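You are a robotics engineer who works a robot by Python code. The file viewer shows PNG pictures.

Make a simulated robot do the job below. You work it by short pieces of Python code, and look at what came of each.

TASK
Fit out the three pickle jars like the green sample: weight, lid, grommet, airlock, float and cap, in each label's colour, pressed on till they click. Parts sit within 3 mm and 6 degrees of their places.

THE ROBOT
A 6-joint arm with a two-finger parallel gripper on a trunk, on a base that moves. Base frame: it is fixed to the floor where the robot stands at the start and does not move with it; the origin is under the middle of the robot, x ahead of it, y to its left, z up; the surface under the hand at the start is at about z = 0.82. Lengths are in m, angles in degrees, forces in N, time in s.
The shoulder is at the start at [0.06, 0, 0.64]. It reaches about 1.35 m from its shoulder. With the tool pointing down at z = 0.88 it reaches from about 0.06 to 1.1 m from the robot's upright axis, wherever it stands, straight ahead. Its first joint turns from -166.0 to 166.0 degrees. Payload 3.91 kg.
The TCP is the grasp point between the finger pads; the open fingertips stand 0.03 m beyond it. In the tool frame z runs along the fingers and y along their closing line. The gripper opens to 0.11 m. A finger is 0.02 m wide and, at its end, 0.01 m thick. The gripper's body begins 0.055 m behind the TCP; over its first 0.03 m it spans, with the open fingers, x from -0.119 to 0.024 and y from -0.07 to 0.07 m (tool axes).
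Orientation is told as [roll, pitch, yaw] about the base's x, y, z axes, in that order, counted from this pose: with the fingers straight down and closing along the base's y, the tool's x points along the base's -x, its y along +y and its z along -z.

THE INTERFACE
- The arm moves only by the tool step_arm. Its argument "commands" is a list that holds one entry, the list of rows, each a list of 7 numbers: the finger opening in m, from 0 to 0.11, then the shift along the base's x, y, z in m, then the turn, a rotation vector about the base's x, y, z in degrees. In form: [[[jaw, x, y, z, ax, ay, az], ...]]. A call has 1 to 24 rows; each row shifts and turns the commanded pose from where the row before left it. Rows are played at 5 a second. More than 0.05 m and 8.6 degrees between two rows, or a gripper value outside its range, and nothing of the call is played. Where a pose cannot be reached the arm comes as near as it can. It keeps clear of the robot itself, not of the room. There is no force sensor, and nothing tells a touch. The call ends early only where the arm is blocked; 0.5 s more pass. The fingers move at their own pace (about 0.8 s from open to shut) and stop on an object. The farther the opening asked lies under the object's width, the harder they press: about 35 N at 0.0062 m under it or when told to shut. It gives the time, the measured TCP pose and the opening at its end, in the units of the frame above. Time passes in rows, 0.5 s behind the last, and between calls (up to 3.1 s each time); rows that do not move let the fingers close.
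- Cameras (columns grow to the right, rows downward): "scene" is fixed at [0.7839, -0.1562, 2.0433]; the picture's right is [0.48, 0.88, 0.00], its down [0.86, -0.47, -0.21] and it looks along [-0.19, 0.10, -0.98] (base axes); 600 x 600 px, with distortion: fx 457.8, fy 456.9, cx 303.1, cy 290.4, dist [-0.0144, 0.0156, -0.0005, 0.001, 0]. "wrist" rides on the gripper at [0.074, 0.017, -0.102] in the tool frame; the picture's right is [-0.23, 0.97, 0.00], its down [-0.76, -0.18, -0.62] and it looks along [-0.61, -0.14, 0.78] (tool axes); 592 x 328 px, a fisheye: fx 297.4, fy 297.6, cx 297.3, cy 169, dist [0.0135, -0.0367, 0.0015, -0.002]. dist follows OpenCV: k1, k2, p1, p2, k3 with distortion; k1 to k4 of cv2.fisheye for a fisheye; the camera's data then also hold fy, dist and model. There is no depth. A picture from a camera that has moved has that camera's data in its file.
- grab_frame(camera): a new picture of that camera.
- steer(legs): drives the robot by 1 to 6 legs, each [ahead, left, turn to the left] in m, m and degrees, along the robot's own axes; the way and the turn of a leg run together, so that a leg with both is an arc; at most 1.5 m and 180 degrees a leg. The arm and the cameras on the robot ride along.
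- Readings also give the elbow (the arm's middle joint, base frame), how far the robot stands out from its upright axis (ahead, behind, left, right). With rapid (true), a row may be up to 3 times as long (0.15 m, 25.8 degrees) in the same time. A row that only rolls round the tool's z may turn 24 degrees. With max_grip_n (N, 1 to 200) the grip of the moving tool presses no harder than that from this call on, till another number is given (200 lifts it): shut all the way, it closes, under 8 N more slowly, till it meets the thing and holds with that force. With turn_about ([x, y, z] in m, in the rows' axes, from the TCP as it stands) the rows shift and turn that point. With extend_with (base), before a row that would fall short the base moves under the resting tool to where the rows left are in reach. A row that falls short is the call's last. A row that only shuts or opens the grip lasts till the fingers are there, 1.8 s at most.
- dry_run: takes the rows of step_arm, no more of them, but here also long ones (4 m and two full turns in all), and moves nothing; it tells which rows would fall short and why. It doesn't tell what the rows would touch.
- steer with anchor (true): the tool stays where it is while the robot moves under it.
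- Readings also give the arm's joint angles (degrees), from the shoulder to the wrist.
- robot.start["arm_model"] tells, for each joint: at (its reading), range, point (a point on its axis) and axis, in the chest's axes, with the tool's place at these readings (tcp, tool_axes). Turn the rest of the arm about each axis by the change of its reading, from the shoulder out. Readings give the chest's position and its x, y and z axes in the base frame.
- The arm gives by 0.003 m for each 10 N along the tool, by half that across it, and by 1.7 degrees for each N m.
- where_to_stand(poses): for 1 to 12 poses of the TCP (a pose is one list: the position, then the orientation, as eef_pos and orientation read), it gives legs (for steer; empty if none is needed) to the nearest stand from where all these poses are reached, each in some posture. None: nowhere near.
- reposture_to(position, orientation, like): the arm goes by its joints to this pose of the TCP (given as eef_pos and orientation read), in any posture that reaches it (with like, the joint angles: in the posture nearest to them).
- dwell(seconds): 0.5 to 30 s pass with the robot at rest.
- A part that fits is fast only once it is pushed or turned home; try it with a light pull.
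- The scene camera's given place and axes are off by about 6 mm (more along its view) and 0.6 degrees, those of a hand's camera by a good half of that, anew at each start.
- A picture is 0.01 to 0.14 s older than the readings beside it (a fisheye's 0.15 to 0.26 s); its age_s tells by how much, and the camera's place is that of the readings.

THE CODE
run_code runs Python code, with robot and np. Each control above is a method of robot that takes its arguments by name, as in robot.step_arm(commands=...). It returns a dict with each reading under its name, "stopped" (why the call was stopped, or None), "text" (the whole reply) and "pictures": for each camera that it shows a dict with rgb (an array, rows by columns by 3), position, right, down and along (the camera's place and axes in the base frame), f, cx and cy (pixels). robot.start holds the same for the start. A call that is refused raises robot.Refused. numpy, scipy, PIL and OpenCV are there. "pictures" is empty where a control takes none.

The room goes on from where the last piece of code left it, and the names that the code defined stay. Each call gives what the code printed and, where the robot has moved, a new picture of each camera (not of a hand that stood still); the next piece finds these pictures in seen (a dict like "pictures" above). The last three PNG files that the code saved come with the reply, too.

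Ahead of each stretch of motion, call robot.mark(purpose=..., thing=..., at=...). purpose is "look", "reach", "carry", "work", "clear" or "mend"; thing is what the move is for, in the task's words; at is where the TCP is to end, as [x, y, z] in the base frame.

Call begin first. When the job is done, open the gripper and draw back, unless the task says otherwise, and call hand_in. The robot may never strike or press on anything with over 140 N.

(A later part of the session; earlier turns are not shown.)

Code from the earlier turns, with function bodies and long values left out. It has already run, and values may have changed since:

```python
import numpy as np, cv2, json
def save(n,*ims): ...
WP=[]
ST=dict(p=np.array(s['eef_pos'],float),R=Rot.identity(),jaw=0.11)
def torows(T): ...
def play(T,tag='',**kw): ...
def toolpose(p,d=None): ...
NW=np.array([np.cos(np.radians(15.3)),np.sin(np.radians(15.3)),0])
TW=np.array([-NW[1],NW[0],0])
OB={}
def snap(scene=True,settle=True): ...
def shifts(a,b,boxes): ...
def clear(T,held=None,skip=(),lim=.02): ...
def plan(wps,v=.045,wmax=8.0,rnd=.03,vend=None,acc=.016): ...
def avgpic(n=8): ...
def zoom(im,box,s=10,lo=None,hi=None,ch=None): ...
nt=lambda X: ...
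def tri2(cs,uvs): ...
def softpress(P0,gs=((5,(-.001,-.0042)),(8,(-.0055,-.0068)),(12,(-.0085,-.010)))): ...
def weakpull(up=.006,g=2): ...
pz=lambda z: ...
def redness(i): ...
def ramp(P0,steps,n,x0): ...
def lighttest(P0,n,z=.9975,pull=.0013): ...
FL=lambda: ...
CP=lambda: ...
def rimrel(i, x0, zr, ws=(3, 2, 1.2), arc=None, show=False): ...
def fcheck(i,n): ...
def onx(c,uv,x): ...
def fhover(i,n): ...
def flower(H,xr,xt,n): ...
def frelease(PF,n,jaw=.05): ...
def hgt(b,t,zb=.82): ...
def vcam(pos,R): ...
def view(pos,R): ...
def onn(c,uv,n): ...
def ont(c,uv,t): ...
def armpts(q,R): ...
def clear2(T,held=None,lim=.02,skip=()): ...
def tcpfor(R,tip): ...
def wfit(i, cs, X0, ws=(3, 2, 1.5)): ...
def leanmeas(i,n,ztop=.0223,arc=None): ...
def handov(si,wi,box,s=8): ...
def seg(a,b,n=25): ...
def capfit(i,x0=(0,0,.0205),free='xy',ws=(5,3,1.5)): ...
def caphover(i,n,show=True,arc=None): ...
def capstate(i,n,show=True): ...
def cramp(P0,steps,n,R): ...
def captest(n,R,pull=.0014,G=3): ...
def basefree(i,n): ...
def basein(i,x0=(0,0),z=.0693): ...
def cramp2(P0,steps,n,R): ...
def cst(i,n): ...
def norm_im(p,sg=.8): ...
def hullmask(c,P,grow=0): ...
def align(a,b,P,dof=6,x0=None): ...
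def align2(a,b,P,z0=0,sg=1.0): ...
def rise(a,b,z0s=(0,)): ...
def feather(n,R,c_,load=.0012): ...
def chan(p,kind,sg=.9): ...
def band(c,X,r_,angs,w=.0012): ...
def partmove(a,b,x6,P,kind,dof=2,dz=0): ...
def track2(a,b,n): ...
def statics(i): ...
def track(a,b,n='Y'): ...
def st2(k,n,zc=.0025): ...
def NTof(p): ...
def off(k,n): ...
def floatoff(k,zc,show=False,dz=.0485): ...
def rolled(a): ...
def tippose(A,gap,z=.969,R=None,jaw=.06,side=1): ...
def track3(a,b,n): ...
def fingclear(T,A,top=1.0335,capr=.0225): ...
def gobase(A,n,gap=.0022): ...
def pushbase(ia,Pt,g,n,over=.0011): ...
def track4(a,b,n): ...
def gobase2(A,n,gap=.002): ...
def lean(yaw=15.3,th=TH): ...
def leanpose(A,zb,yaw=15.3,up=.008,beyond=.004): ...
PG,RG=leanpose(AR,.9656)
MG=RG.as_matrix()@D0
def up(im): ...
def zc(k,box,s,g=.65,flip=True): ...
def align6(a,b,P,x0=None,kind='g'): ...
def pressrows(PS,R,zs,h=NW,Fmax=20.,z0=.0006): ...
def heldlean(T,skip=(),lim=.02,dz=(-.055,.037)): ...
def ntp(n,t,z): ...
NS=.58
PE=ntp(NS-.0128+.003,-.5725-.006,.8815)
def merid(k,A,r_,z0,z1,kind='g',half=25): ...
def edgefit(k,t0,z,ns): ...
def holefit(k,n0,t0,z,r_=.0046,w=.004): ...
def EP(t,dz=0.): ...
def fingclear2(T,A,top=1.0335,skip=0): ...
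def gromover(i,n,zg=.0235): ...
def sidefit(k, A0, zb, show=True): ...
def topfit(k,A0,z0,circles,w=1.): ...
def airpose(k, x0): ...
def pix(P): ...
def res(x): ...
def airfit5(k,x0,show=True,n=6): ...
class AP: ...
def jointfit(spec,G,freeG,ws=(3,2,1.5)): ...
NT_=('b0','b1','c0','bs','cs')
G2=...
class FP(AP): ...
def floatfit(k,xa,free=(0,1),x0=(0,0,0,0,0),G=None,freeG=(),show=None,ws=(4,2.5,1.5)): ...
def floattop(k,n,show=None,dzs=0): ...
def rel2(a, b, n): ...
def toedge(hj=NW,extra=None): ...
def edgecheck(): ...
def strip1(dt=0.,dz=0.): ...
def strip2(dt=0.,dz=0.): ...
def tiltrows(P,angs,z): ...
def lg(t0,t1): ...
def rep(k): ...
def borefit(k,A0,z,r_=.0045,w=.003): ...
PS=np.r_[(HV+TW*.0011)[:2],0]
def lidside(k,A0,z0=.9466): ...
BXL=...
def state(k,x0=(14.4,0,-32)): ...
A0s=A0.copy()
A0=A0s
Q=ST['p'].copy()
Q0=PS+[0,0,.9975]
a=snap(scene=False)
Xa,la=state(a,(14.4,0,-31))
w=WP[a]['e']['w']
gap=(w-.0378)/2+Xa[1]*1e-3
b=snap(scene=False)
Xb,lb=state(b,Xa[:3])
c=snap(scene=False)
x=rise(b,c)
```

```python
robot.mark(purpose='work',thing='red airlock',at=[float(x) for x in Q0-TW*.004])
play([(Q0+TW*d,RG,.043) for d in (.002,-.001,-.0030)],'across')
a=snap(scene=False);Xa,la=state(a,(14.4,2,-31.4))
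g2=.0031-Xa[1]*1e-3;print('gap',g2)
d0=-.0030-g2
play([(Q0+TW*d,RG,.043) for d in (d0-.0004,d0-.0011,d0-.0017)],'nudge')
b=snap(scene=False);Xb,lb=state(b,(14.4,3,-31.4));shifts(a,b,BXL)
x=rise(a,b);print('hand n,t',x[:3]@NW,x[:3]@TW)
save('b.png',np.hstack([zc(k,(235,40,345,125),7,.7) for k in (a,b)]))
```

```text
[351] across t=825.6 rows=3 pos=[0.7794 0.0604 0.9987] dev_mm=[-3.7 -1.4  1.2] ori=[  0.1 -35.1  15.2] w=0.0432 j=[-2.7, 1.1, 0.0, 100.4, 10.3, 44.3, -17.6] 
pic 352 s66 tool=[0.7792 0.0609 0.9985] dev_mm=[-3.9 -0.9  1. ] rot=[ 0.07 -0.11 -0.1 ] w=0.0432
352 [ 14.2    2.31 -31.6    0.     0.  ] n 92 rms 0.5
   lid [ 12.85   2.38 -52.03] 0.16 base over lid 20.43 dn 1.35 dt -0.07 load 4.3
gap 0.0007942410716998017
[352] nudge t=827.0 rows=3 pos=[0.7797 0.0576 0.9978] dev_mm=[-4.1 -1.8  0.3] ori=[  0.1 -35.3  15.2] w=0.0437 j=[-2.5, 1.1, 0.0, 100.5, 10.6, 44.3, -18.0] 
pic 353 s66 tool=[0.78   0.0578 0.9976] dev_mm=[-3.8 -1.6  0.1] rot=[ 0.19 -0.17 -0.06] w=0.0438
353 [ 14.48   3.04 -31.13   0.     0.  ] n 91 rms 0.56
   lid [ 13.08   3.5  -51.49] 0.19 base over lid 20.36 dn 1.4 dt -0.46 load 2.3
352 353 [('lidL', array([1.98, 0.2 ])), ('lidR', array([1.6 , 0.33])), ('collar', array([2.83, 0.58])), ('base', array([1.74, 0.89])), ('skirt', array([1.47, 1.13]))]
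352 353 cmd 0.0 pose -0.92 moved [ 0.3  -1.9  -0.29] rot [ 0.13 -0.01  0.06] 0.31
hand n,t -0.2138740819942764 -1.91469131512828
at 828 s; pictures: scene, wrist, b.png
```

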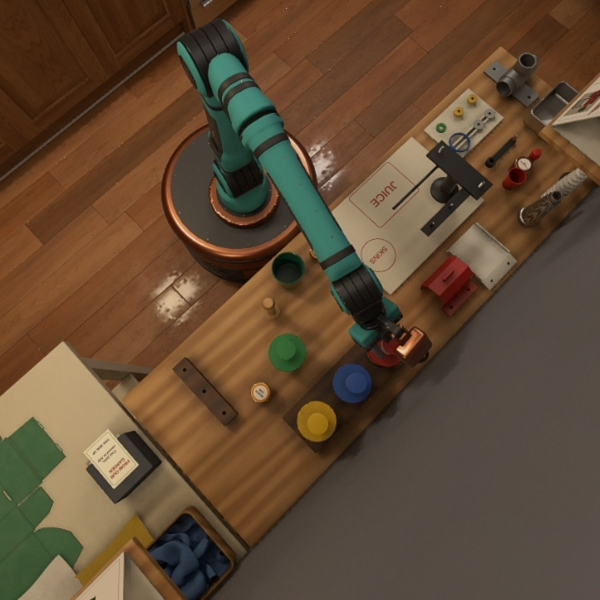

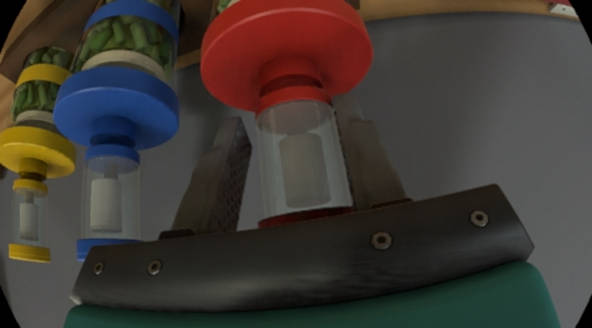

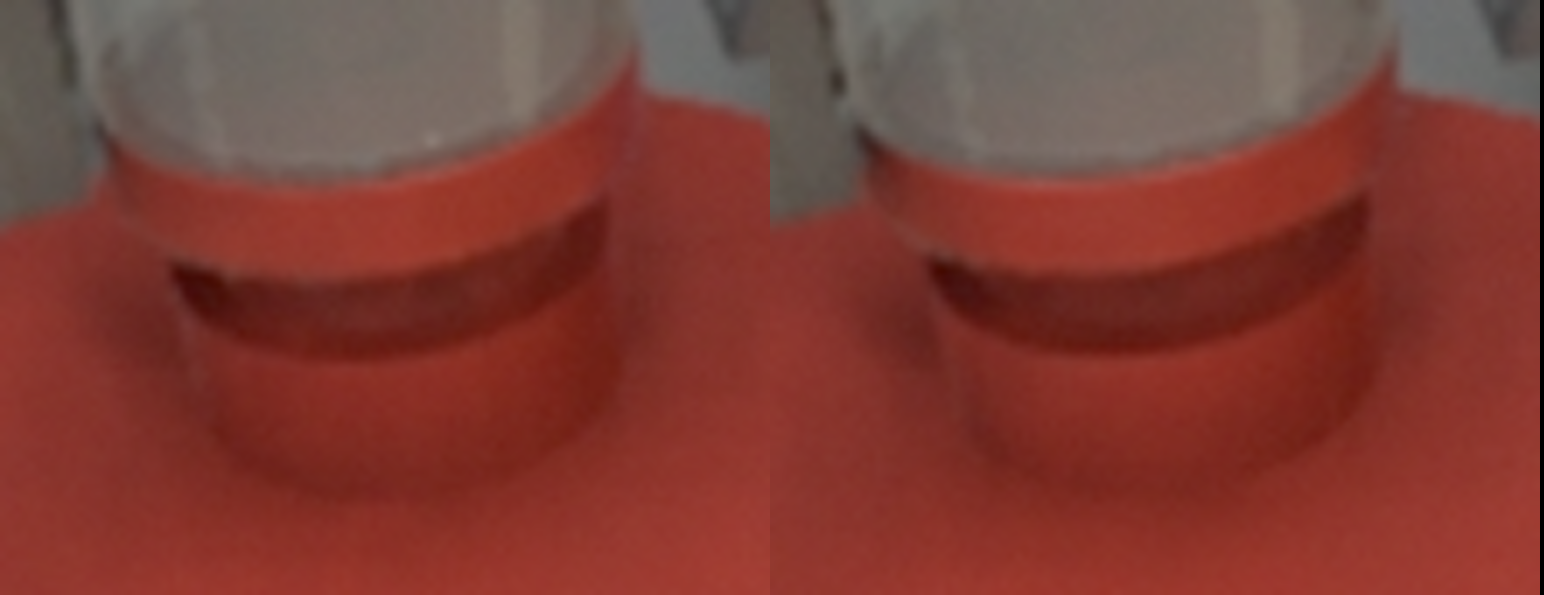

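```python
ARED=np.array([.7917,.0660,0]);ABL=np.array([.8243,-.0488,0])
OB['aRj']=(ARED[0],ARED[1],.0225,1.033)
for k in (352,353):
    A0=ABL;r=lidside(k,ABL);print(k,r[:4])
A0=ABL
PB_,_=leanpose(ABL+np.array([.0035,.0017,0]),.9662);print(PB_)
zt=MG[:,2]
T=[(Q0-TW*.002,RG,.05),(Q0-zt*.003,RG,.058)]
_p,_j=ST['p'],ST['jaw'];ST['p']=T[-1][0].copy();ST['jaw']=.058
T+=plan([(Q0-zt*.085,RG,.058),(PB_-zt*.085,RG,.058),(PB_-zt*.011,RG,.058)],v=.035,acc=.010,rnd=.022,vend=.005);ST['p'],ST['jaw']=_p,_j
print(len(T),clear(T));print('red',fingclear2(T,ARED,skip=6),'blue',fingclear2(T,ABL))
print(robot.dry_run(commands=[torows(T[:24])])['text'][:300])
```

```text
352 (array([ 0.8238, -0.0476,  0.9464]), array([  14.41, -116.33,  -52.11]), 0.23, [51, 29])
353 (array([ 0.8242, -0.0487,  0.9459]), array([  14.53, -114.38,  -51.7 ]), 0.23, [51, 29])
[ 0.8154 -0.0505  0.9982]
13 {('body', 'aRj'): (0.0186, 0), ('fingers', 'jR'): (0.0192, 0), ('fingers', 'jRc'): (0.0075, 0), ('fingers', 'aRj'): (0.0017, 0), ('fingers', 'aBj'): (0.0058, 10), ('fingers', 'jBc'): (0.0167, 12)}
red [10.8  8.7] blue [10.   8.7]
every row is in reach
at 828 s; pictures: scene, wrist
```

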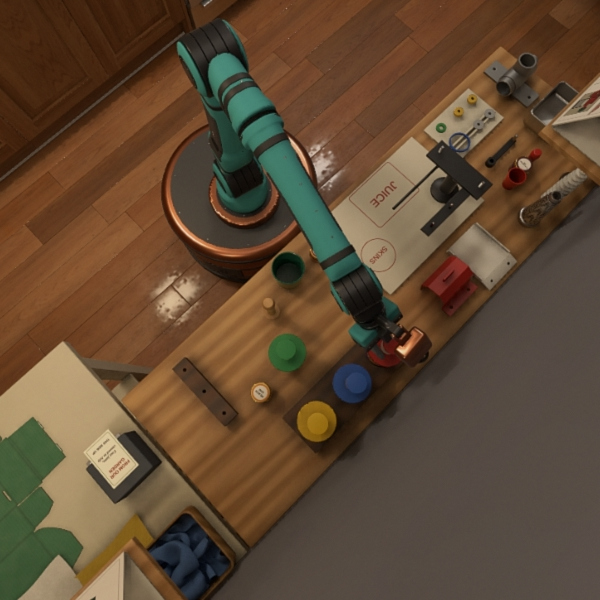

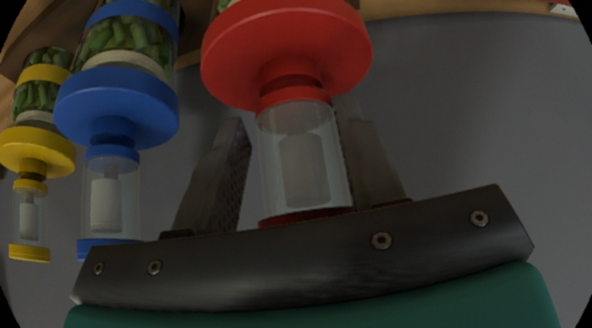

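```python
def lagged(T,tau=.18):
    out=[];p=ST['p'].copy();prev=p.copy();a=1-np.exp(-.05/tau)
    for q,R,j in T+[T[-1]]*3:
        for s in (.25,.5,.75,1.):p=p+a*(prev+(q-prev)*s-p)
        prev=q;out.append((p.copy(),R,j))
    return out
T=[(Q0-TW*.002,RG,.05),(Q0-zt*.003,RG,.058)]
_p,_j=ST['p'],ST['jaw'];ST['p']=T[-1][0].copy();ST['jaw']=.058
T+=plan([(Q0-zt*.105,RG,.058),(PB_-zt*.105,RG,.058),(PB_-zt*.011,RG,.058)],v=.03,acc=.010,rnd=.02,vend=.005);ST['p'],ST['jaw']=_p,_j
L=lagged(T);fr,fb=fingclear2(L,ARED,skip=8),fingclear2(L,ABL)
print(len(T),clear(T),fr,fb)
assert min(fr.min(),fb.min())>5
robot.mark(purpose='mend',thing='blue grommet',at=[float(x) for x in PB_])
play(T,'to blue',max_grip_n=200)
a=snap(scene=False);A0=ABL;Xa,la=state(a,(20.5,0,-41))
save('b.png',zc(a,(180,0,400,230),4,.7))
```

```text
15 {('body', 'aRj'): (0.0186, 0), ('fingers', 'jR'): (0.0192, 0), ('fingers', 'jRc'): (0.0075, 0), ('fingers', 'aRj'): (0.0017, 0), ('fingers', 'aBj'): (0.0058, 12), ('fingers', 'jBc'): (0.0167, 14)} [10.7  8.8] [10.1  7.7]
[353] to blue t=831.0 rows=15 pos=[ 0.8043 -0.055   1.006 ] dev_mm=[-5.1 -2.9 -1.2] ori=[  0.  -34.8  15.3] w=0.0577 j=[7.8, 4.0, 0.0, 96.0, 17.4, 48.6, -31.0] 
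pic 354 s66 tool=[ 0.8052 -0.0544  1.0067] dev_mm=[-4.2 -2.3 -0.5] rot=[-0.06  0.23  0.01] w=0.0577
354 [ 22.     0.6  -41.27   0.     0.  ] n 117 rms 0.39
   lid [ 19.36   0.95 -60.99] 0.12 base over lid 19.72 dn 2.64 dt -0.35 load 1.5
at 832 s; pictures: scene, wrist, b.png
```

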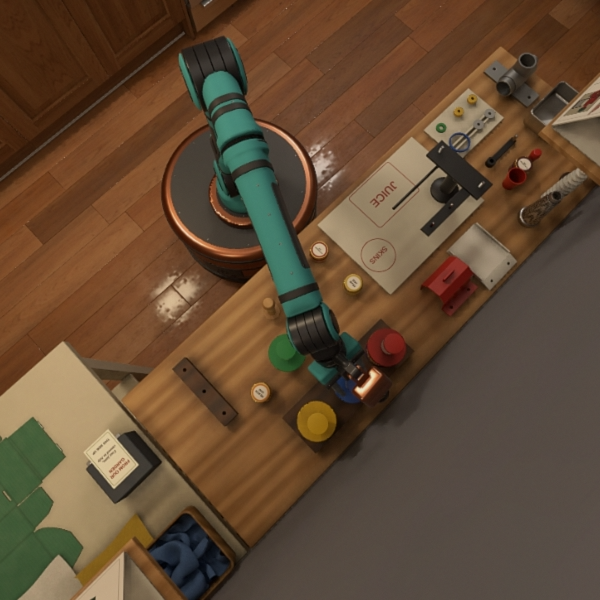

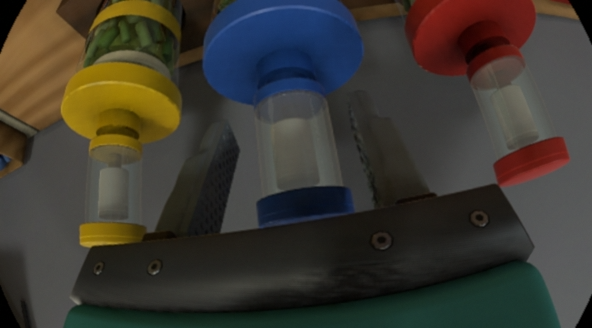

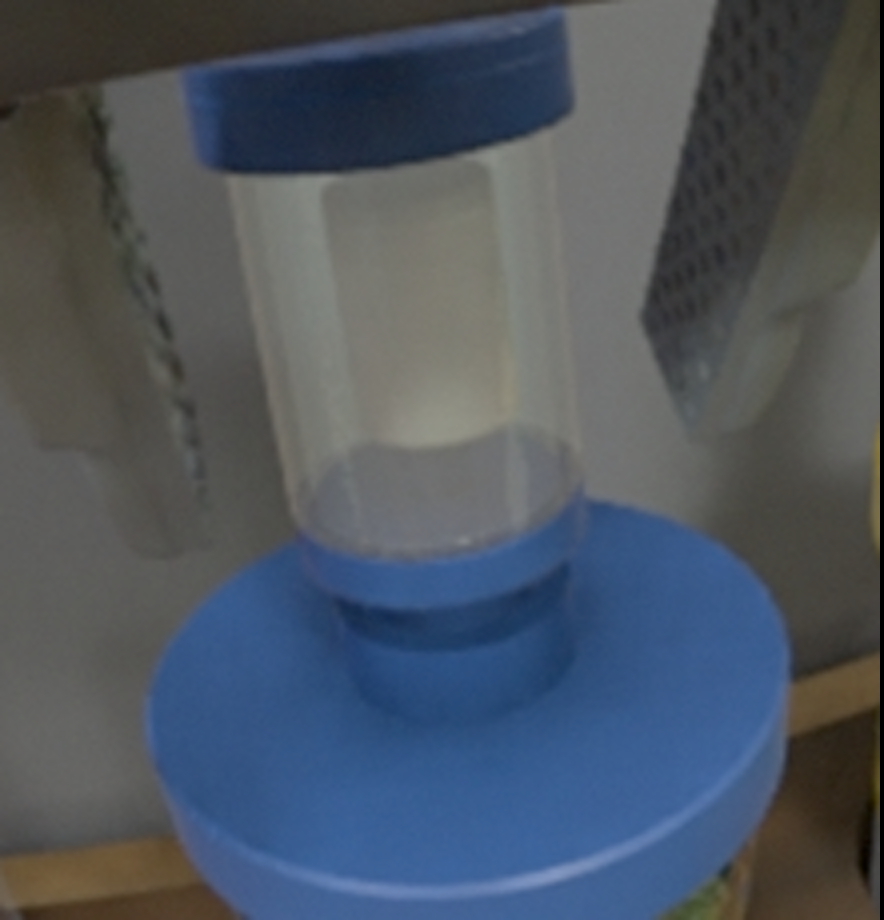

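```python
PB2=PB_+TW*.0007+NW*.0004
robot.mark(purpose='mend',thing='blue grommet',at=[float(x) for x in PB2+[0,0,.03]])
play([(PB2-zt*.005,RG,.052),(PB2,RG,.046),(PB2,RG,0.)],'lean grip',max_grip_n=200)
a=snap(scene=False,settle=False);Xa,la=state(a,(14.4,0,-31.5))
play([(PB2+[0,0,d],RG,0.) for d in (.0015,.005,.012,.021,.028,.030,.028,.021,.014,.0105)],'lift clear, back')
b=snap(scene=False);Xb,lb=state(b,Xa[:3])
save('b.png',np.hstack([zc(k,(235,20,345,125),7,.7) for k in (a,b)]))
```

```text
[354] lean grip t=833.2 rows=3 pos=[ 0.8131 -0.0533  0.9983] dev_mm=[-2.5 -3.6  0.1] ori=[  0.  -34.5  15.3] w=0.037 j=[7.4, 4.8, 0.0, 96.0, 17.2, 48.0, -30.7] 
pic 355 s66 tool=[ 0.813  -0.0525  0.9991] dev_mm=[-2.6 -2.8  0.9] rot=[-0.08  0.5  -0.04] w=0.037
355 [ 14.66  -0.22 -31.95   0.     0.  ] n 82 rms 0.41
   lid [ 12.47  -0.12 -52.47] 0.11 base over lid 20.52 dn 2.19 dt -0.1 load 3.3
[355] lift clear, back t=835.7 rows=10 pos=[ 0.8123 -0.0522  1.0099] dev_mm=[-3.3 -2.5  1.2] ori=[  0.1 -34.6  15.2] w=0.037 j=[7.4, 4.6, 0.0, 95.0, 17.0, 49.0, -30.4] 
pic 356 s66 tool=[ 0.8125 -0.0517  1.0097] dev_mm=[-3.2 -2.   1. ] rot=[-0.05  0.37  0.03] w=0.037
356 [ 15.3   -0.08 -32.09   0.     0.  ] n 80 rms 0.41
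   lid [ 12.23  -0.62 -62.92] 0.13 base over lid 30.83 dn 3.07 dt 0.54 load 3.1
at 836 s; pictures: scene, wrist, b.png
```

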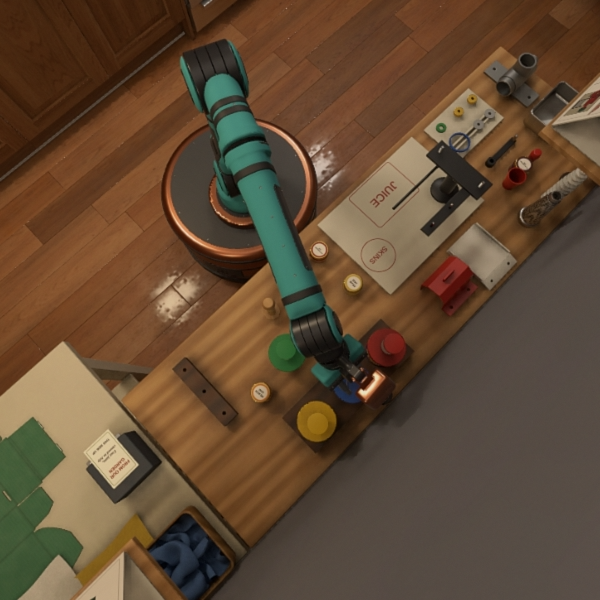

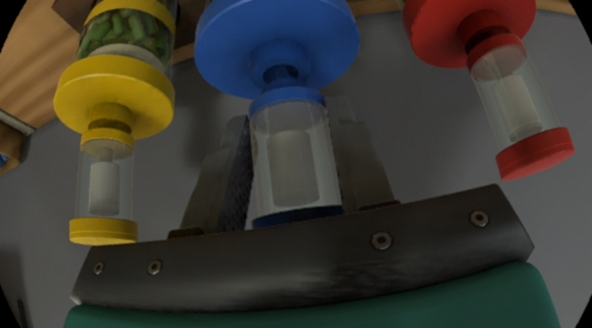

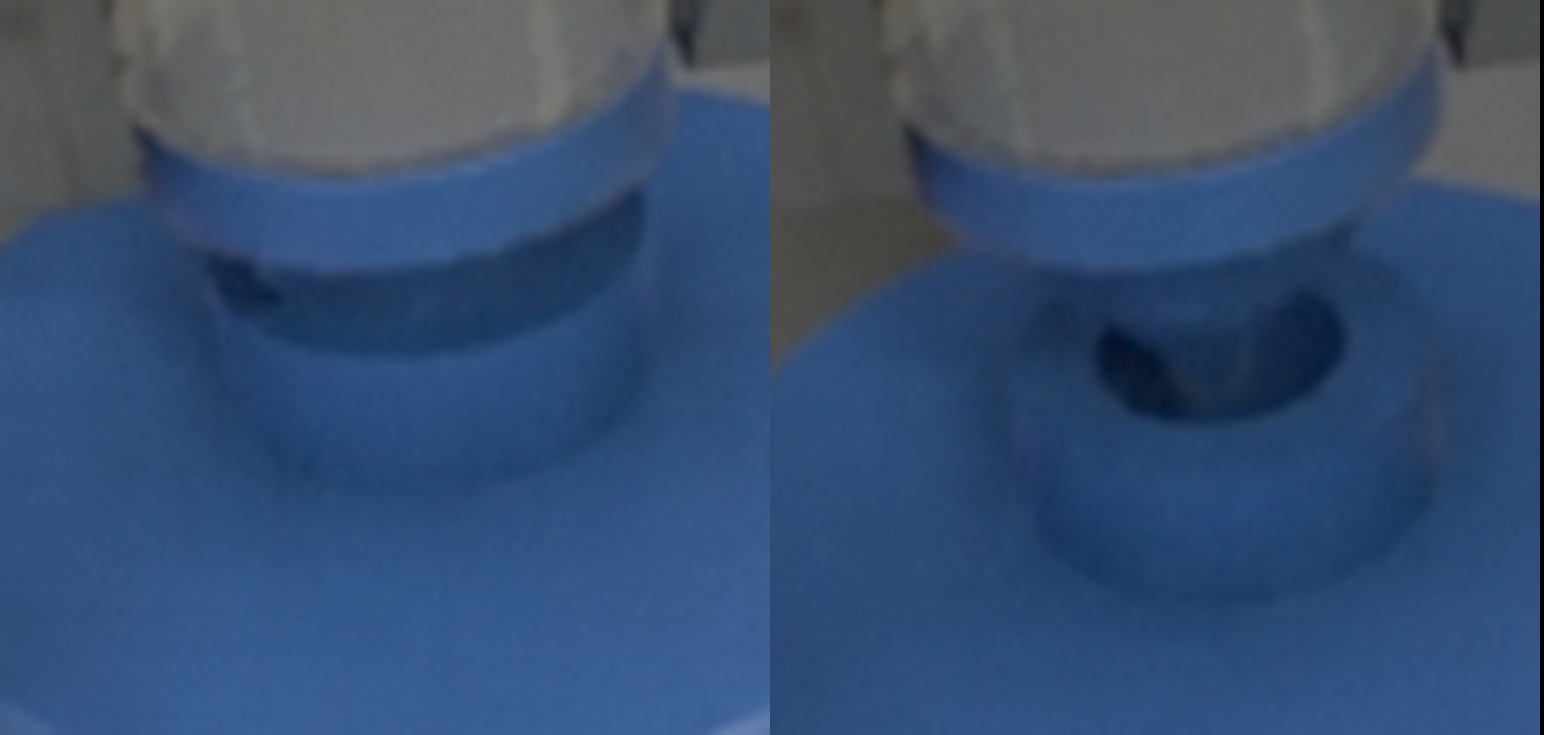

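```python
PB3=PB2-NW*.0009-TW*.0005
robot.mark(purpose='work',thing='blue grommet',at=[float(x) for x in PB3])
play([(PB3+[0,0,d],RG,0.) for d in (.009,.0065,.0045,.003)],'enter',max_grip_n=4)
a=snap(scene=False);Xa,la=state(a,Xb[:3]);shifts(356,a,{k:BXL[k] for k in ('base','skirt')})
```

```text
[356] enter t=837.3 rows=4 pos=[ 0.8109 -0.0524  1.0019] dev_mm=[-4.  -2.   0.7] ori=[ -0.4 -34.9  15.5] w=0.0376 j=[7.4, 4.5, 0.0, 96.0, 17.1, 47.8, -30.8] 
pic 357 s66 tool=[ 0.8113 -0.0519  1.0024] dev_mm=[-3.6 -1.5  1.2] rot=[-0.31  0.    0.02] w=0.0376
357 [ 15.3   -0.14 -32.14   0.     0.  ] n 86 rms 0.47
   lid [ 13.49  -0.79 -55.98] 0.13 base over lid 23.84 dn 1.81 dt 0.65 load 5.3
356 357 [('base', array([-0.49,  0.17])), ('skirt', array([ 0.04, -0.01]))]
at 838 s; pictures: scene, wrist
```

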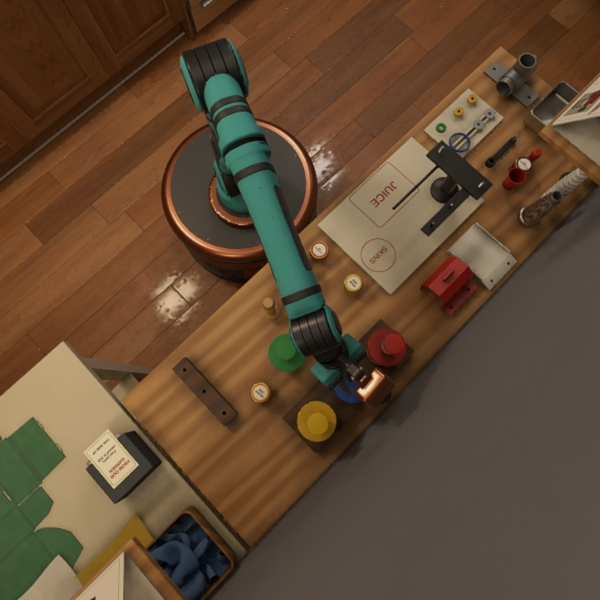

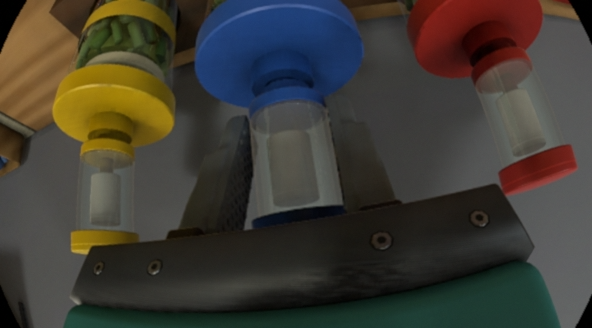

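```python
PCB=np.r_[(PB3-TW*.0007-NW*.0003)[:2],.9986]
play(pressrows(PCB,RG,(.0012,0.,-.0011,-.002,-.0028),Fmax=10,z0=0.),'press',max_grip_n=4)
b=snap(scene=False);Xb,lb=state(b,Xa[:3]);shifts(a,b,BXL)
save('b.png',np.hstack([zc(k,(235,40,335,125),6,.7) for k in (355,a,b)]))
```

```text
[357] press t=839.1 rows=5 pos=[ 0.811  -0.0523  0.999 ] dev_mm=[-4.4 -1.3  3.2] ori=[ -0.3 -35.   15.4] w=0.0376 j=[7.5, 4.6, 0.0, 96.4, 17.4, 47.3, -31.1] 
pic 358 s66 tool=[ 0.8108 -0.053   0.9989] dev_mm=[-4.6 -2.   3.1] rot=[-0.22 -0.06  0.09] w=0.0376
358 [ 15.06  -0.1  -32.02   0.     0.  ] n 86 rms 0.41
   lid [ 13.67   0.37 -52.12] 0.12 base over lid 20.1 dn 1.39 dt -0.47 load 11.2
357 358 [('lidL', array([1.44, 3.74])), ('lidR', array([5.09, 4.6 ])), ('collar', None), ('base', array([0.07, 0.07])), ('skirt', array([0.14, 0.19]))]
at 840 s; pictures: scene, wrist, b.png
```

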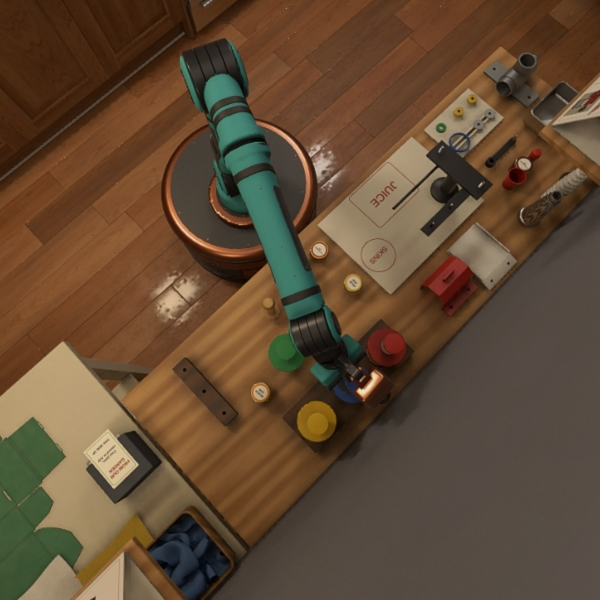

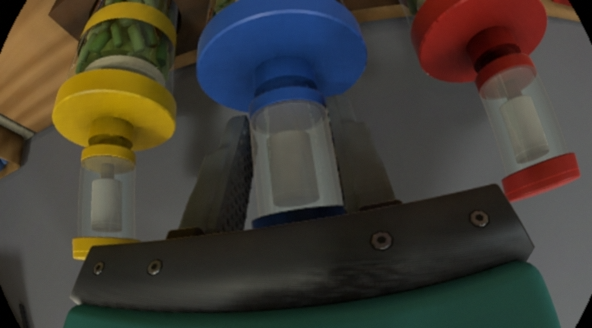

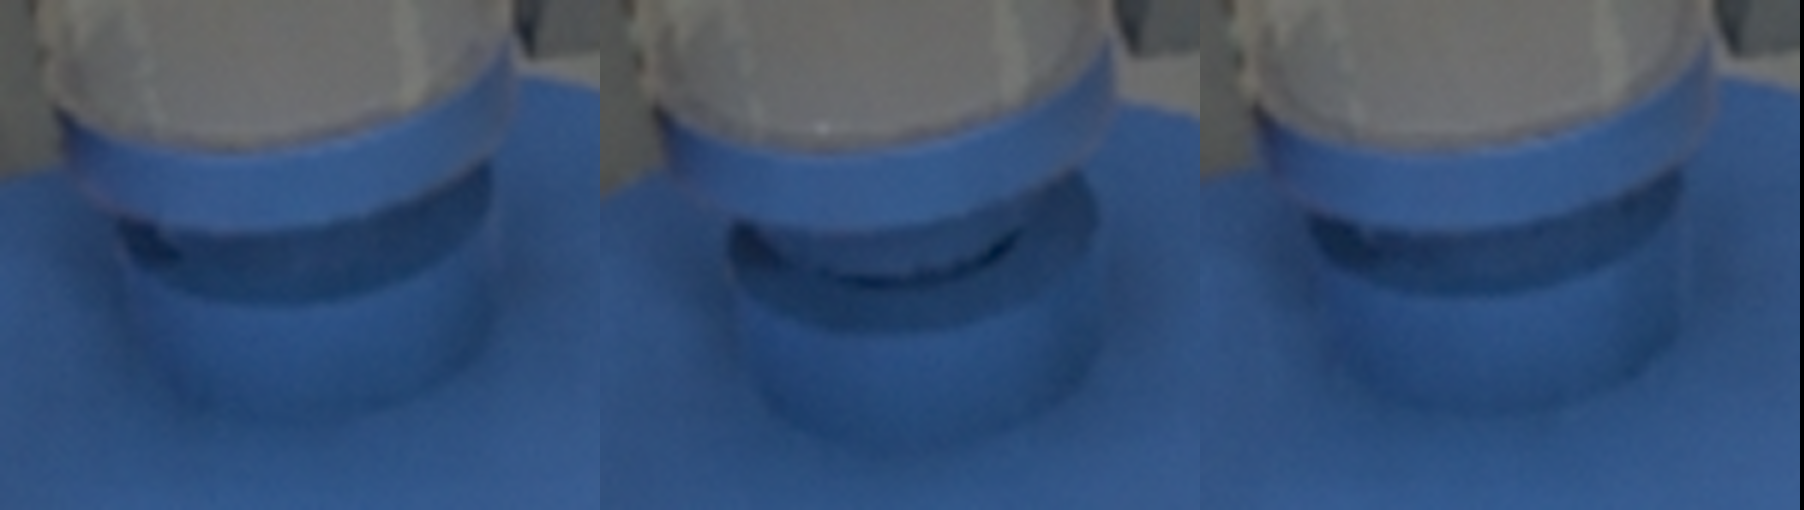

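```python
play(pressrows(PCB,RG,(-.0038,-.0050),Fmax=13,z0=0.),'press',max_grip_n=6.5)
c=snap(scene=False,settle=False);Xc,lc=state(c,Xb[:3])
Q=ST['p'].copy();Q0=np.r_[PCB[:2],.9972]
play([(Q,RG,.043),(Q0,RG,.043)],'open')
a=snap(scene=False);Xa,la=state(a,(15,0,-31.4))
gap=.0031+Xa[1]*1e-3;print('gap',gap)
play([(Q0+TW*d,RG,.043) for d in (gap-.0004,gap+.0008,gap+.0016,gap+.0021)],'nudge')
b=snap(scene=False);Xb,lb=state(b,(15,-3,-31.4));shifts(a,b,BXL)
x=rise(a,b);print('hand n,t',x[:3]@NW,x[:3]@TW)
save('b.png',np.hstack([zc(k,(235,40,335,125),8,.7) for k in (a,b)]))
```

```text
[358] press t=840.1 rows=2 pos=[ 0.8109 -0.0523  0.9989] dev_mm=[-4.7 -1.3  5.3] ori=[ -0.3 -35.   15.6] w=0.0376 j=[7.5, 4.6, 0.0, 96.4, 17.5, 47.2, -31.2] 
pic 359 s66 tool=[ 0.8108 -0.053   0.9988] dev_mm=[-4.7 -2.   5.2] rot=[-0.21 -0.08  0.09] w=0.0376
359 [ 15.16  -0.08 -32.05   0.     0.  ] n 86 rms 0.4
   lid [ 13.61   0.41 -52.02] 0.13 base over lid 19.97 dn 1.55 dt -0.49 load 19.3
[359] open t=841.2 rows=2 pos=[ 0.8107 -0.0526  0.999 ] dev_mm=[-4.1 -1.4  1.8] ori=[  0.2 -34.7  15.2] w=0.0426 j=[7.6, 4.6, 0.0, 96.2, 17.7, 47.8, -31.1] 
pic 360 s66 tool=[ 0.8107 -0.0523  0.9991] dev_mm=[-4.1 -1.1  1.9] rot=[0.11 0.38 0.06] w=0.0426
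360 [ 15.43  -0.22 -31.79   0.     0.  ] n 102 rms 0.43
   lid [ 13.87   0.56 -51.89] 0.12 base over lid 20.1 dn 1.56 dt -0.78 load 5.0
gap 0.0028812501922957285
[360] nudge t=842.6 rows=4 pos=[ 0.8106 -0.0503  0.9977] dev_mm=[-2.9 -3.9  0.5] ori=[  0.2 -34.7  15.2] w=0.0429 j=[7.2, 4.5, 0.0, 96.4, 17.3, 47.6, -30.6] 
pic 361 s66 tool=[ 0.8103 -0.0491  0.998 ] dev_mm=[-3.2 -2.7  0.8] rot=[ 0.01  0.24 -0.04] w=0.0429
361 [ 15.1   -2.77 -32.12   0.     0.  ] n 96 rms 0.43
   lid [ 13.47  -3.2  -51.95] 0.15 base over lid 19.83 dn 1.63 dt 0.43 load 5.2
360 361 [('lidL', None), ('lidR', array([0.4 , 6.03])), ('collar', array([-8.66,  1.03])), ('base', array([-5.8 ,  0.43])), ('skirt', array([-6.  ,  0.06]))]
360 361 cmd 0.0 pose -1.05 moved [-0.69  3.11  0.43] rot [ 0.2  -0.14  0.36] 0.89
hand n,t 0.15157272418437676 3.18453431194719
at 843 s; pictures: scene, wrist, b.png
```

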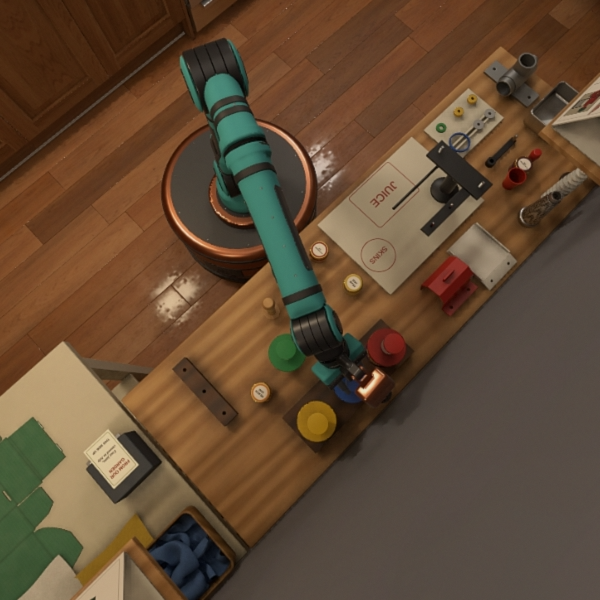

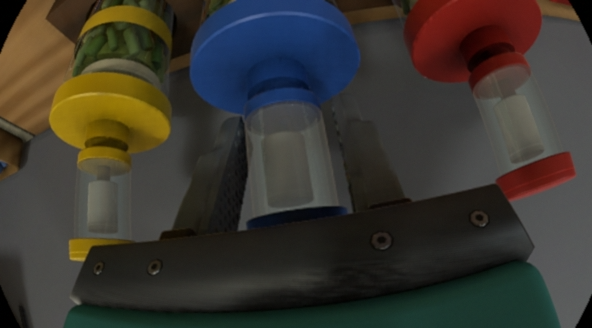

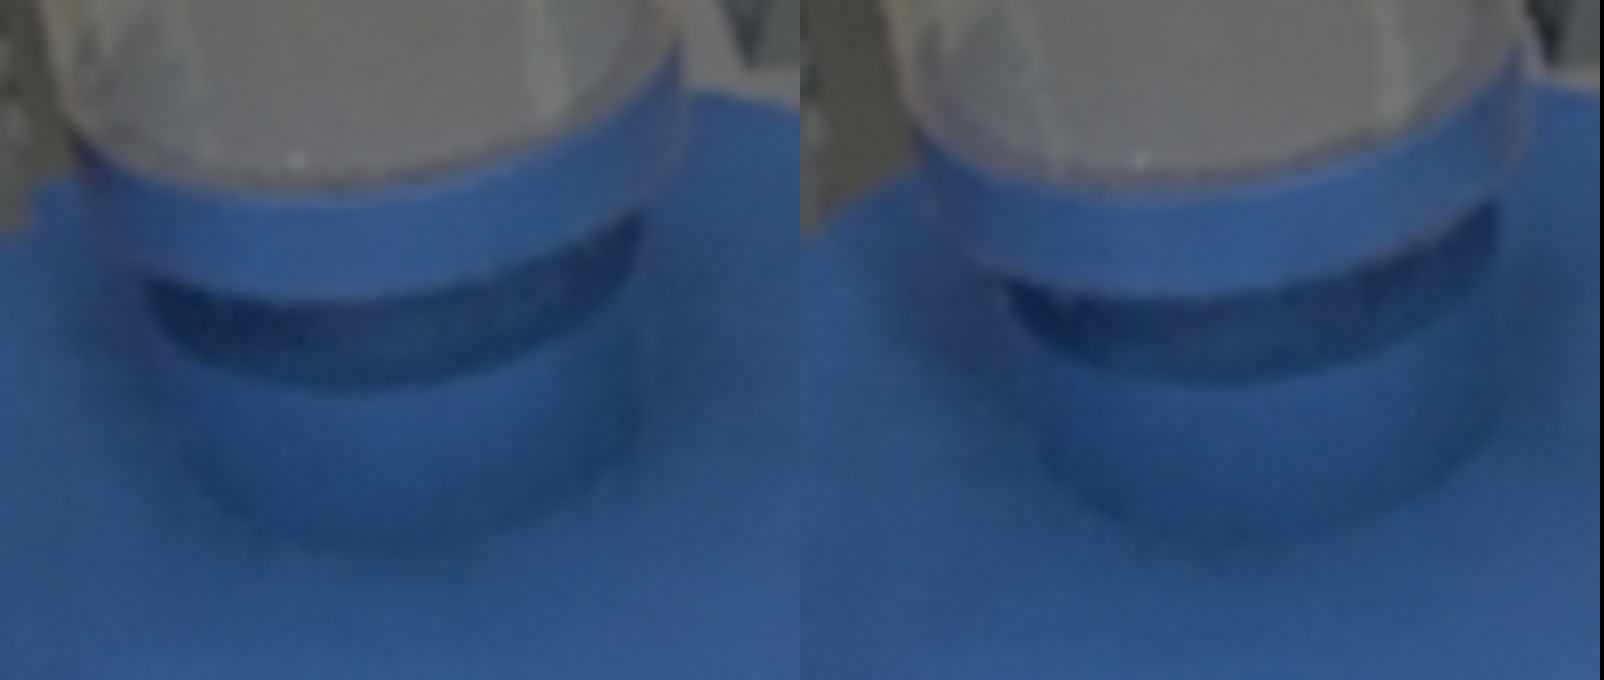

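```python
def edgecheck(i=None):
    if i is None:i=snap(scene=False)
    t,R=toolpose(WP[i]);X=jointfit([(i,[14,0,-31.4,0,0],[0,1,2],NT_)],G2,[])[1][0]
    te=edgefit(i,-.561,.848,np.arange(NS-.055,NS-.015,.002));ta=NTof(t)[1]+X[1]*1e-3;print('edge',te,'axis t',round(ta,4),'gap',round((te-ta-.0125)*1e3,1),'flange bottom z',round(t[2]+(X[2]+1)*1e-3-.0086,4),'tool',np.round(NTof(t),4),round(t[2],4))
    return i,X,te-ta-.0125
for k in (292,317):edgecheck(k)
for k in (293,294,295,318,319,320,321):
    t,R=toolpose(WP[k]);e=WP[k]['e'];print(k,e['tag'],np.round(NTof(e['cp']),4),round(e['cp'][2],4),'act',np.round(NTof(t),4),round(t[2],4))
G_=Q0+TW*.0008+[0,0,.0006]
robot.mark(purpose='mend',thing='blue airlock',at=[float(x) for x in G_])
play([(G_,RG,.043),(G_,RG,0.)],'lean grip',max_grip_n=200)
a=snap(scene=False,settle=False);Xa,la=state(a,(15,0,-31.5))
OB.pop('aBj',None)
T=toedge();print(len(T),clear(T),heldlean(T,skip=('jB','jBc')))
print(robot.dry_run(commands=[torows(T[:24])])['text'][:300])
```

```text
292 [ 13.99  -0.03 -31.25   0.     0.  ] n 85 rms 0.42
edge -0.5605 axis t -0.5782 gap 5.2 flange bottom z 0.846 tool [ 0.5674 -0.5782] 0.8848
317 [ 15.29  -0.04 -31.23   0.     0.  ] n 84 rms 0.39
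edge -0.5602 axis t -0.5781 gap 5.4 flange bottom z 0.8469 tool [ 0.5658 -0.5781] 0.8858
293 lean, draw up [ 0.5694 -0.568 ] 0.8853 act [ 0.5669 -0.5721] 0.8808
294 draw up [ 0.569  -0.5673] 0.8871 act [ 0.5673 -0.5703] 0.8839
295 rest [ 0.5703 -0.5755] 0.8808 act [ 0.5671 -0.5757] 0.8818
318 lean, draw up [ 0.5694 -0.5673] 0.8851 act [ 0.5663 -0.5721] 0.8821
319 draw up [ 0.5688 -0.5673] 0.8885 act [ 0.5663 -0.5707] 0.884
320 rest [ 0.5703 -0.5755] 0.8808 act [ 0.5662 -0.5765] 0.8812
321 rest [ 0.5703 -0.5755] 0.8808 act [ 0.5662 -0.5765] 0.8812
[361] lean grip t=844.4 rows=2 pos=[ 0.8115 -0.0525  0.999 ] dev_mm=[-3.1 -2.1  1.2] ori=[  0.1 -34.8  15.2] w=0.0369 j=[7.5, 4.6, 0.0, 96.2, 17.5, 47.8, -31.0] 
pic 362 s66 tool=[ 0.811  -0.0521  0.9995] dev_mm=[-3.6 -1.7  1.7] rot=[ 0.09  0.24 -0.  ] w=0.0369
362 [ 15.05   0.   -31.52   0.     0.  ] n 83 rms 0.49
   lid [ 13.83  -0.15 -52.83] 0.12 base over lid 21.31 dn 1.22 dt 0.15 load 6.3
20 {('fingers', 'jBc'): (0.0035, 0), ('fingers', 'rack4'): (0.0078, 19), ('fingers', 'rack5'): (0.0111, 19)} {'rack4': (0.0025, 19), 'rack5': (0.0038, 19), 'rack3': (0.0139, 19), 'rack6': (0.0171, 19)}
every row is in reach
at 844 s; pictures: scene, wrist
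```

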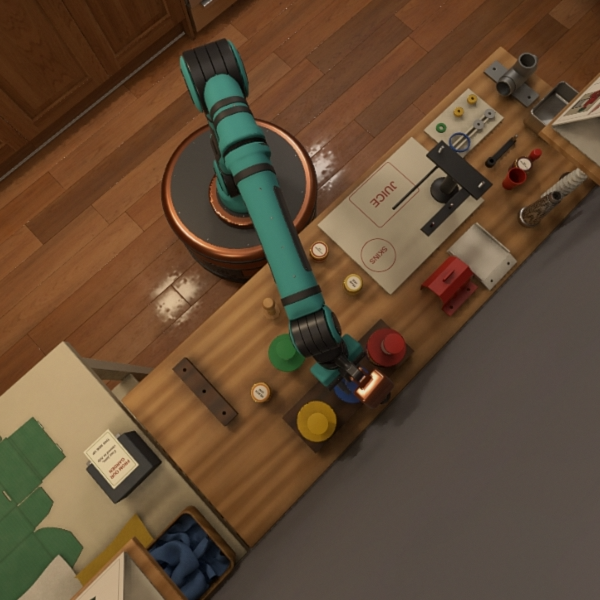

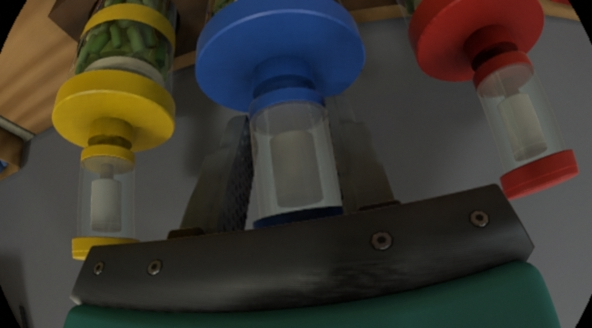

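```python
L=lagged(T);print(clear(L),heldlean(L,skip=('jB','jBc')))
robot.mark(purpose='mend',thing='blue grommet',at=[float(x) for x in PE+[0,0,.004]])
play(T,'to rack edge',max_grip_n=200)
i,X,g=edgecheck()
save('a.png',np.hstack([zc(k,(222,22,362,232),4,.55) for k in (317,i)]))
```

```text
{('fingers', 'jBc'): (0.0019, 0), ('fingers', 'rack4'): (0.008, 22), ('fingers', 'rack5'): (0.0113, 22)} {'rack4': (0.0025, 22), 'rack5': (0.0038, 21), 'rack3': (0.014, 22), 'rack6': (0.0172, 22)}
[362] to rack edge t=849.6 rows=20 pos=[ 0.6998 -0.4091  0.8869] dev_mm=[-2.8 -1.6  1.4] ori=[  0.2 -34.7  15.2] w=0.0369 j=[39.9, 10.9, 0.0, 100.4, 36.0, 53.0, -73.4] 
pic 363 s66 tool=[ 0.7002 -0.4088  0.8861] dev_mm=[-2.4 -1.3  0.6] rot=[0.07 0.38 0.02] w=0.0369
363 [ 15.14   0.11 -31.55   0.     0.  ] n 81 rms 0.35
edge -0.5608 axis t -0.579 gap 5.7 flange bottom z 0.847 tool [ 0.5676 -0.5791] 0.8861
at 850 s; pictures: scene, wrist, a.png
```

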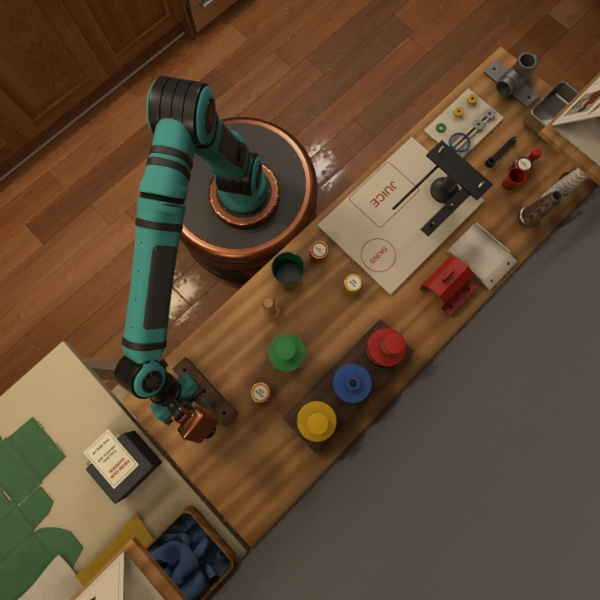

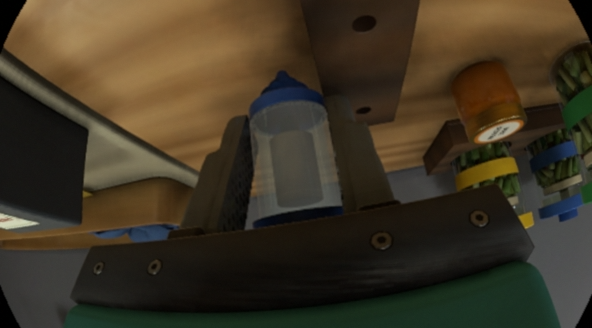

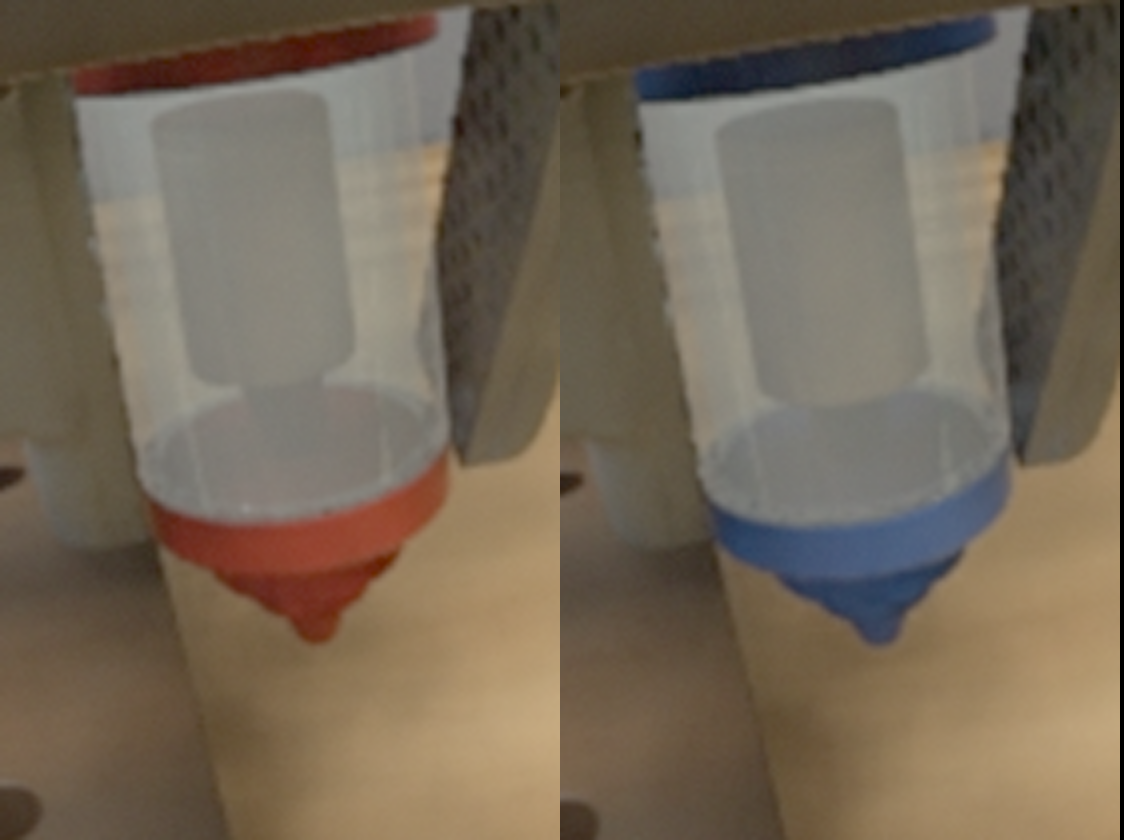

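```python
robot.mark(purpose='mend',thing='blue grommet',at=[float(x) for x in EP(-.5671,.0072)])
strip1(dt=.0002)
j=len(WP)-1
for k in (j-1,j):jointfit([(k,[15,0,-31.4,0,0],[0,1,2],NT_)],G2,[])
save('b.png',np.hstack([zc(k,(242,52,342,132),5,.5) for k in (317,318,319)]))
```

```text
[363] lean, draw up t=852.5 rows=10 pos=[ 0.6947 -0.4016  0.8836] dev_mm=[-4.2 -4.9 -1.5] ori=[ -1.3 -34.4  15.5] w=0.0369 j=[39.4, 9.6, 0.0, 102.1, 35.3, 51.1, -73.0] 
pic 364 s66 tool=[ 0.6944 -0.4013  0.884 ] dev_mm=[-4.5 -4.5 -1.1] rot=[-1.23  0.3  -0.56] w=0.0369
[364] draw up t=853.6 rows=4 pos=[ 0.6956 -0.4025  0.8854] dev_mm=[-2.6 -5.6 -3.1] ori=[ -1.5 -34.3  15.7] w=0.0369 j=[39.3, 9.6, 0.0, 101.9, 34.9, 51.4, -72.8] 
pic 365 s66 tool=[ 0.6948 -0.4019  0.8855] dev_mm=[-3.5 -4.9 -3. ] rot=[-1.35  0.41 -0.44] w=0.0369
364 [ 14.37   0.48 -31.23   0.     0.  ] n 77 rms 0.5
365 [ 14.21   0.61 -31.16   0.     0.  ] n 77 rms 0.56
at 854 s; pictures: scene, wrist, a.png, b.png
```

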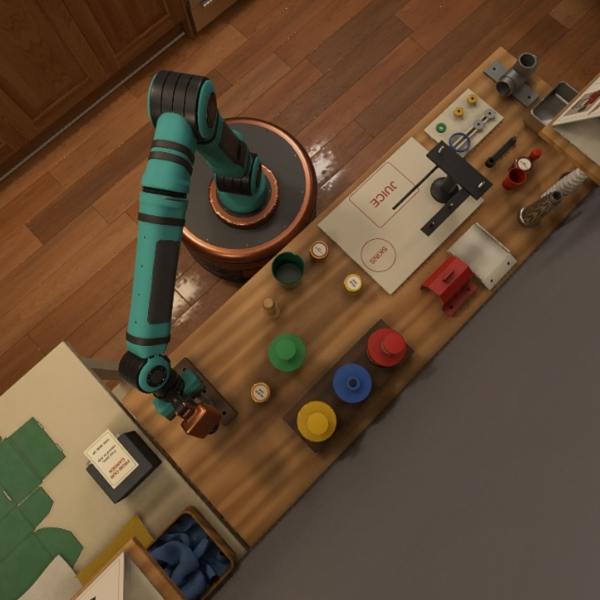

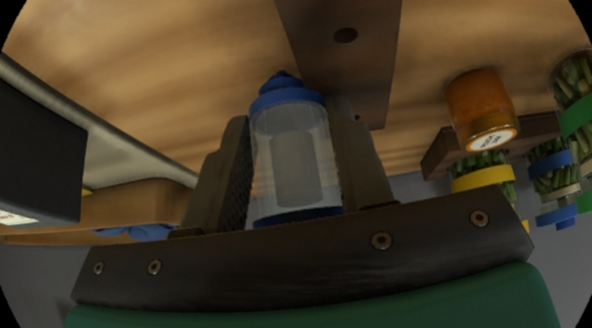

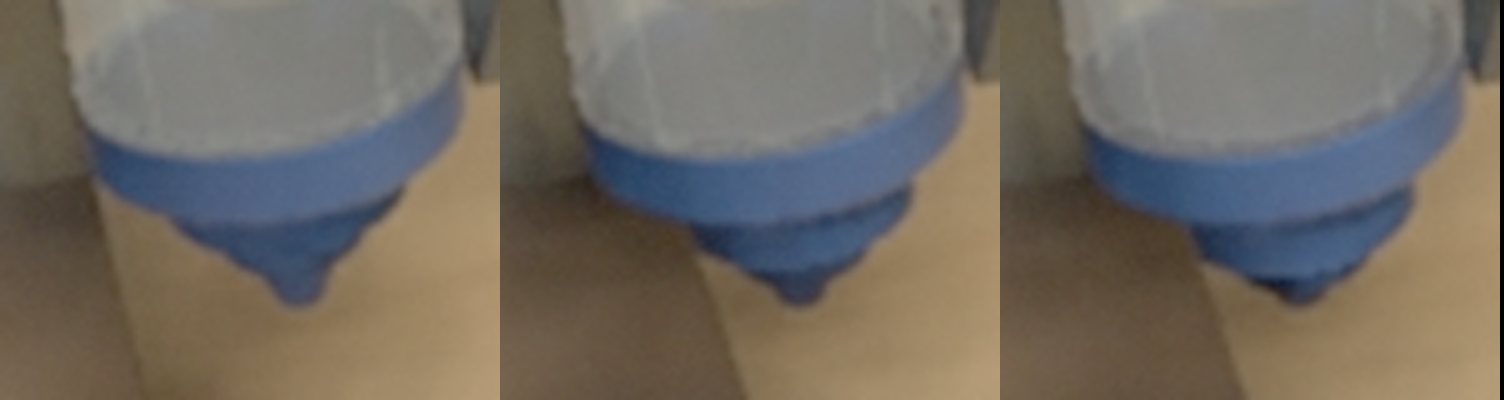

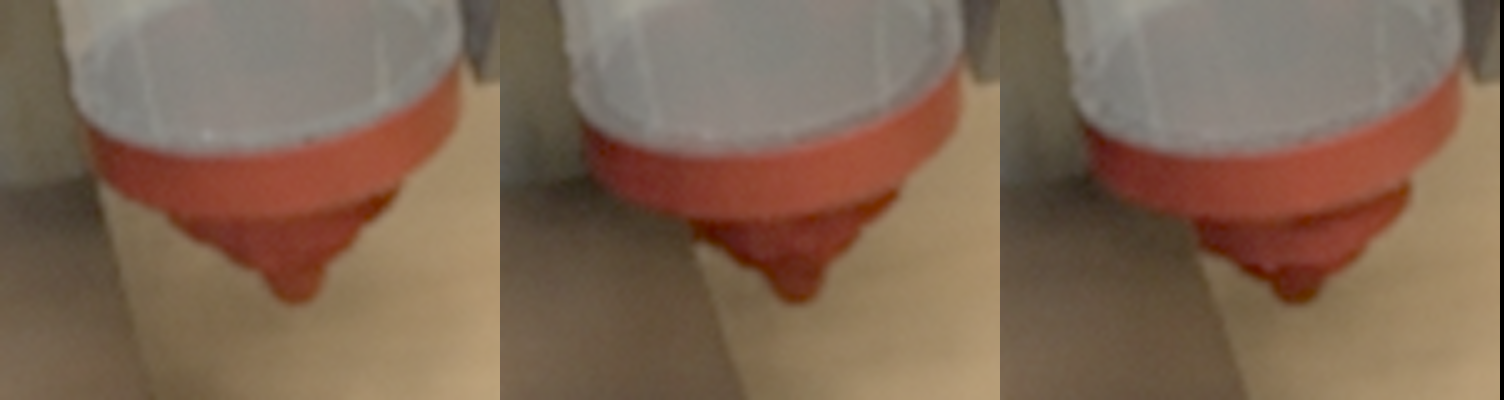

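```python
robot.mark(purpose='mend',thing='blue grommet',at=[float(x) for x in EP(-.5753,-.0005)])
i=strip2(dt=.0002)
t,R=toolpose(WP[i]);X=jointfit([(i,[14.5,0,-31.3,0,0],[0,1,2],NT_)],G2,[])[1][0];print(NTof(t),t)
```

```text
[365] ease, lower t=855.7 rows=9 pos=[ 0.6986 -0.4057  0.8806] dev_mm=[-3.3 -1.3 -0.2] ori=[  0.1 -34.7  15.4] w=0.0369 j=[39.8, 10.6, 0.0, 101.3, 36.4, 52.3, -73.9] 
pic 366 s66 tool=[ 0.6985 -0.4056  0.882 ] dev_mm=[-3.4 -1.2  1.2] rot=[-0.08  0.25  0.02] w=0.0369
366 [ 14.95   0.28 -31.54   0.     0.  ] n 83 rms 0.37
(0.5667022721008753, -0.575508176237199) [ 0.6985 -0.4056  0.882 ]
at 856 s; pictures: scene, wrist, a.png
```

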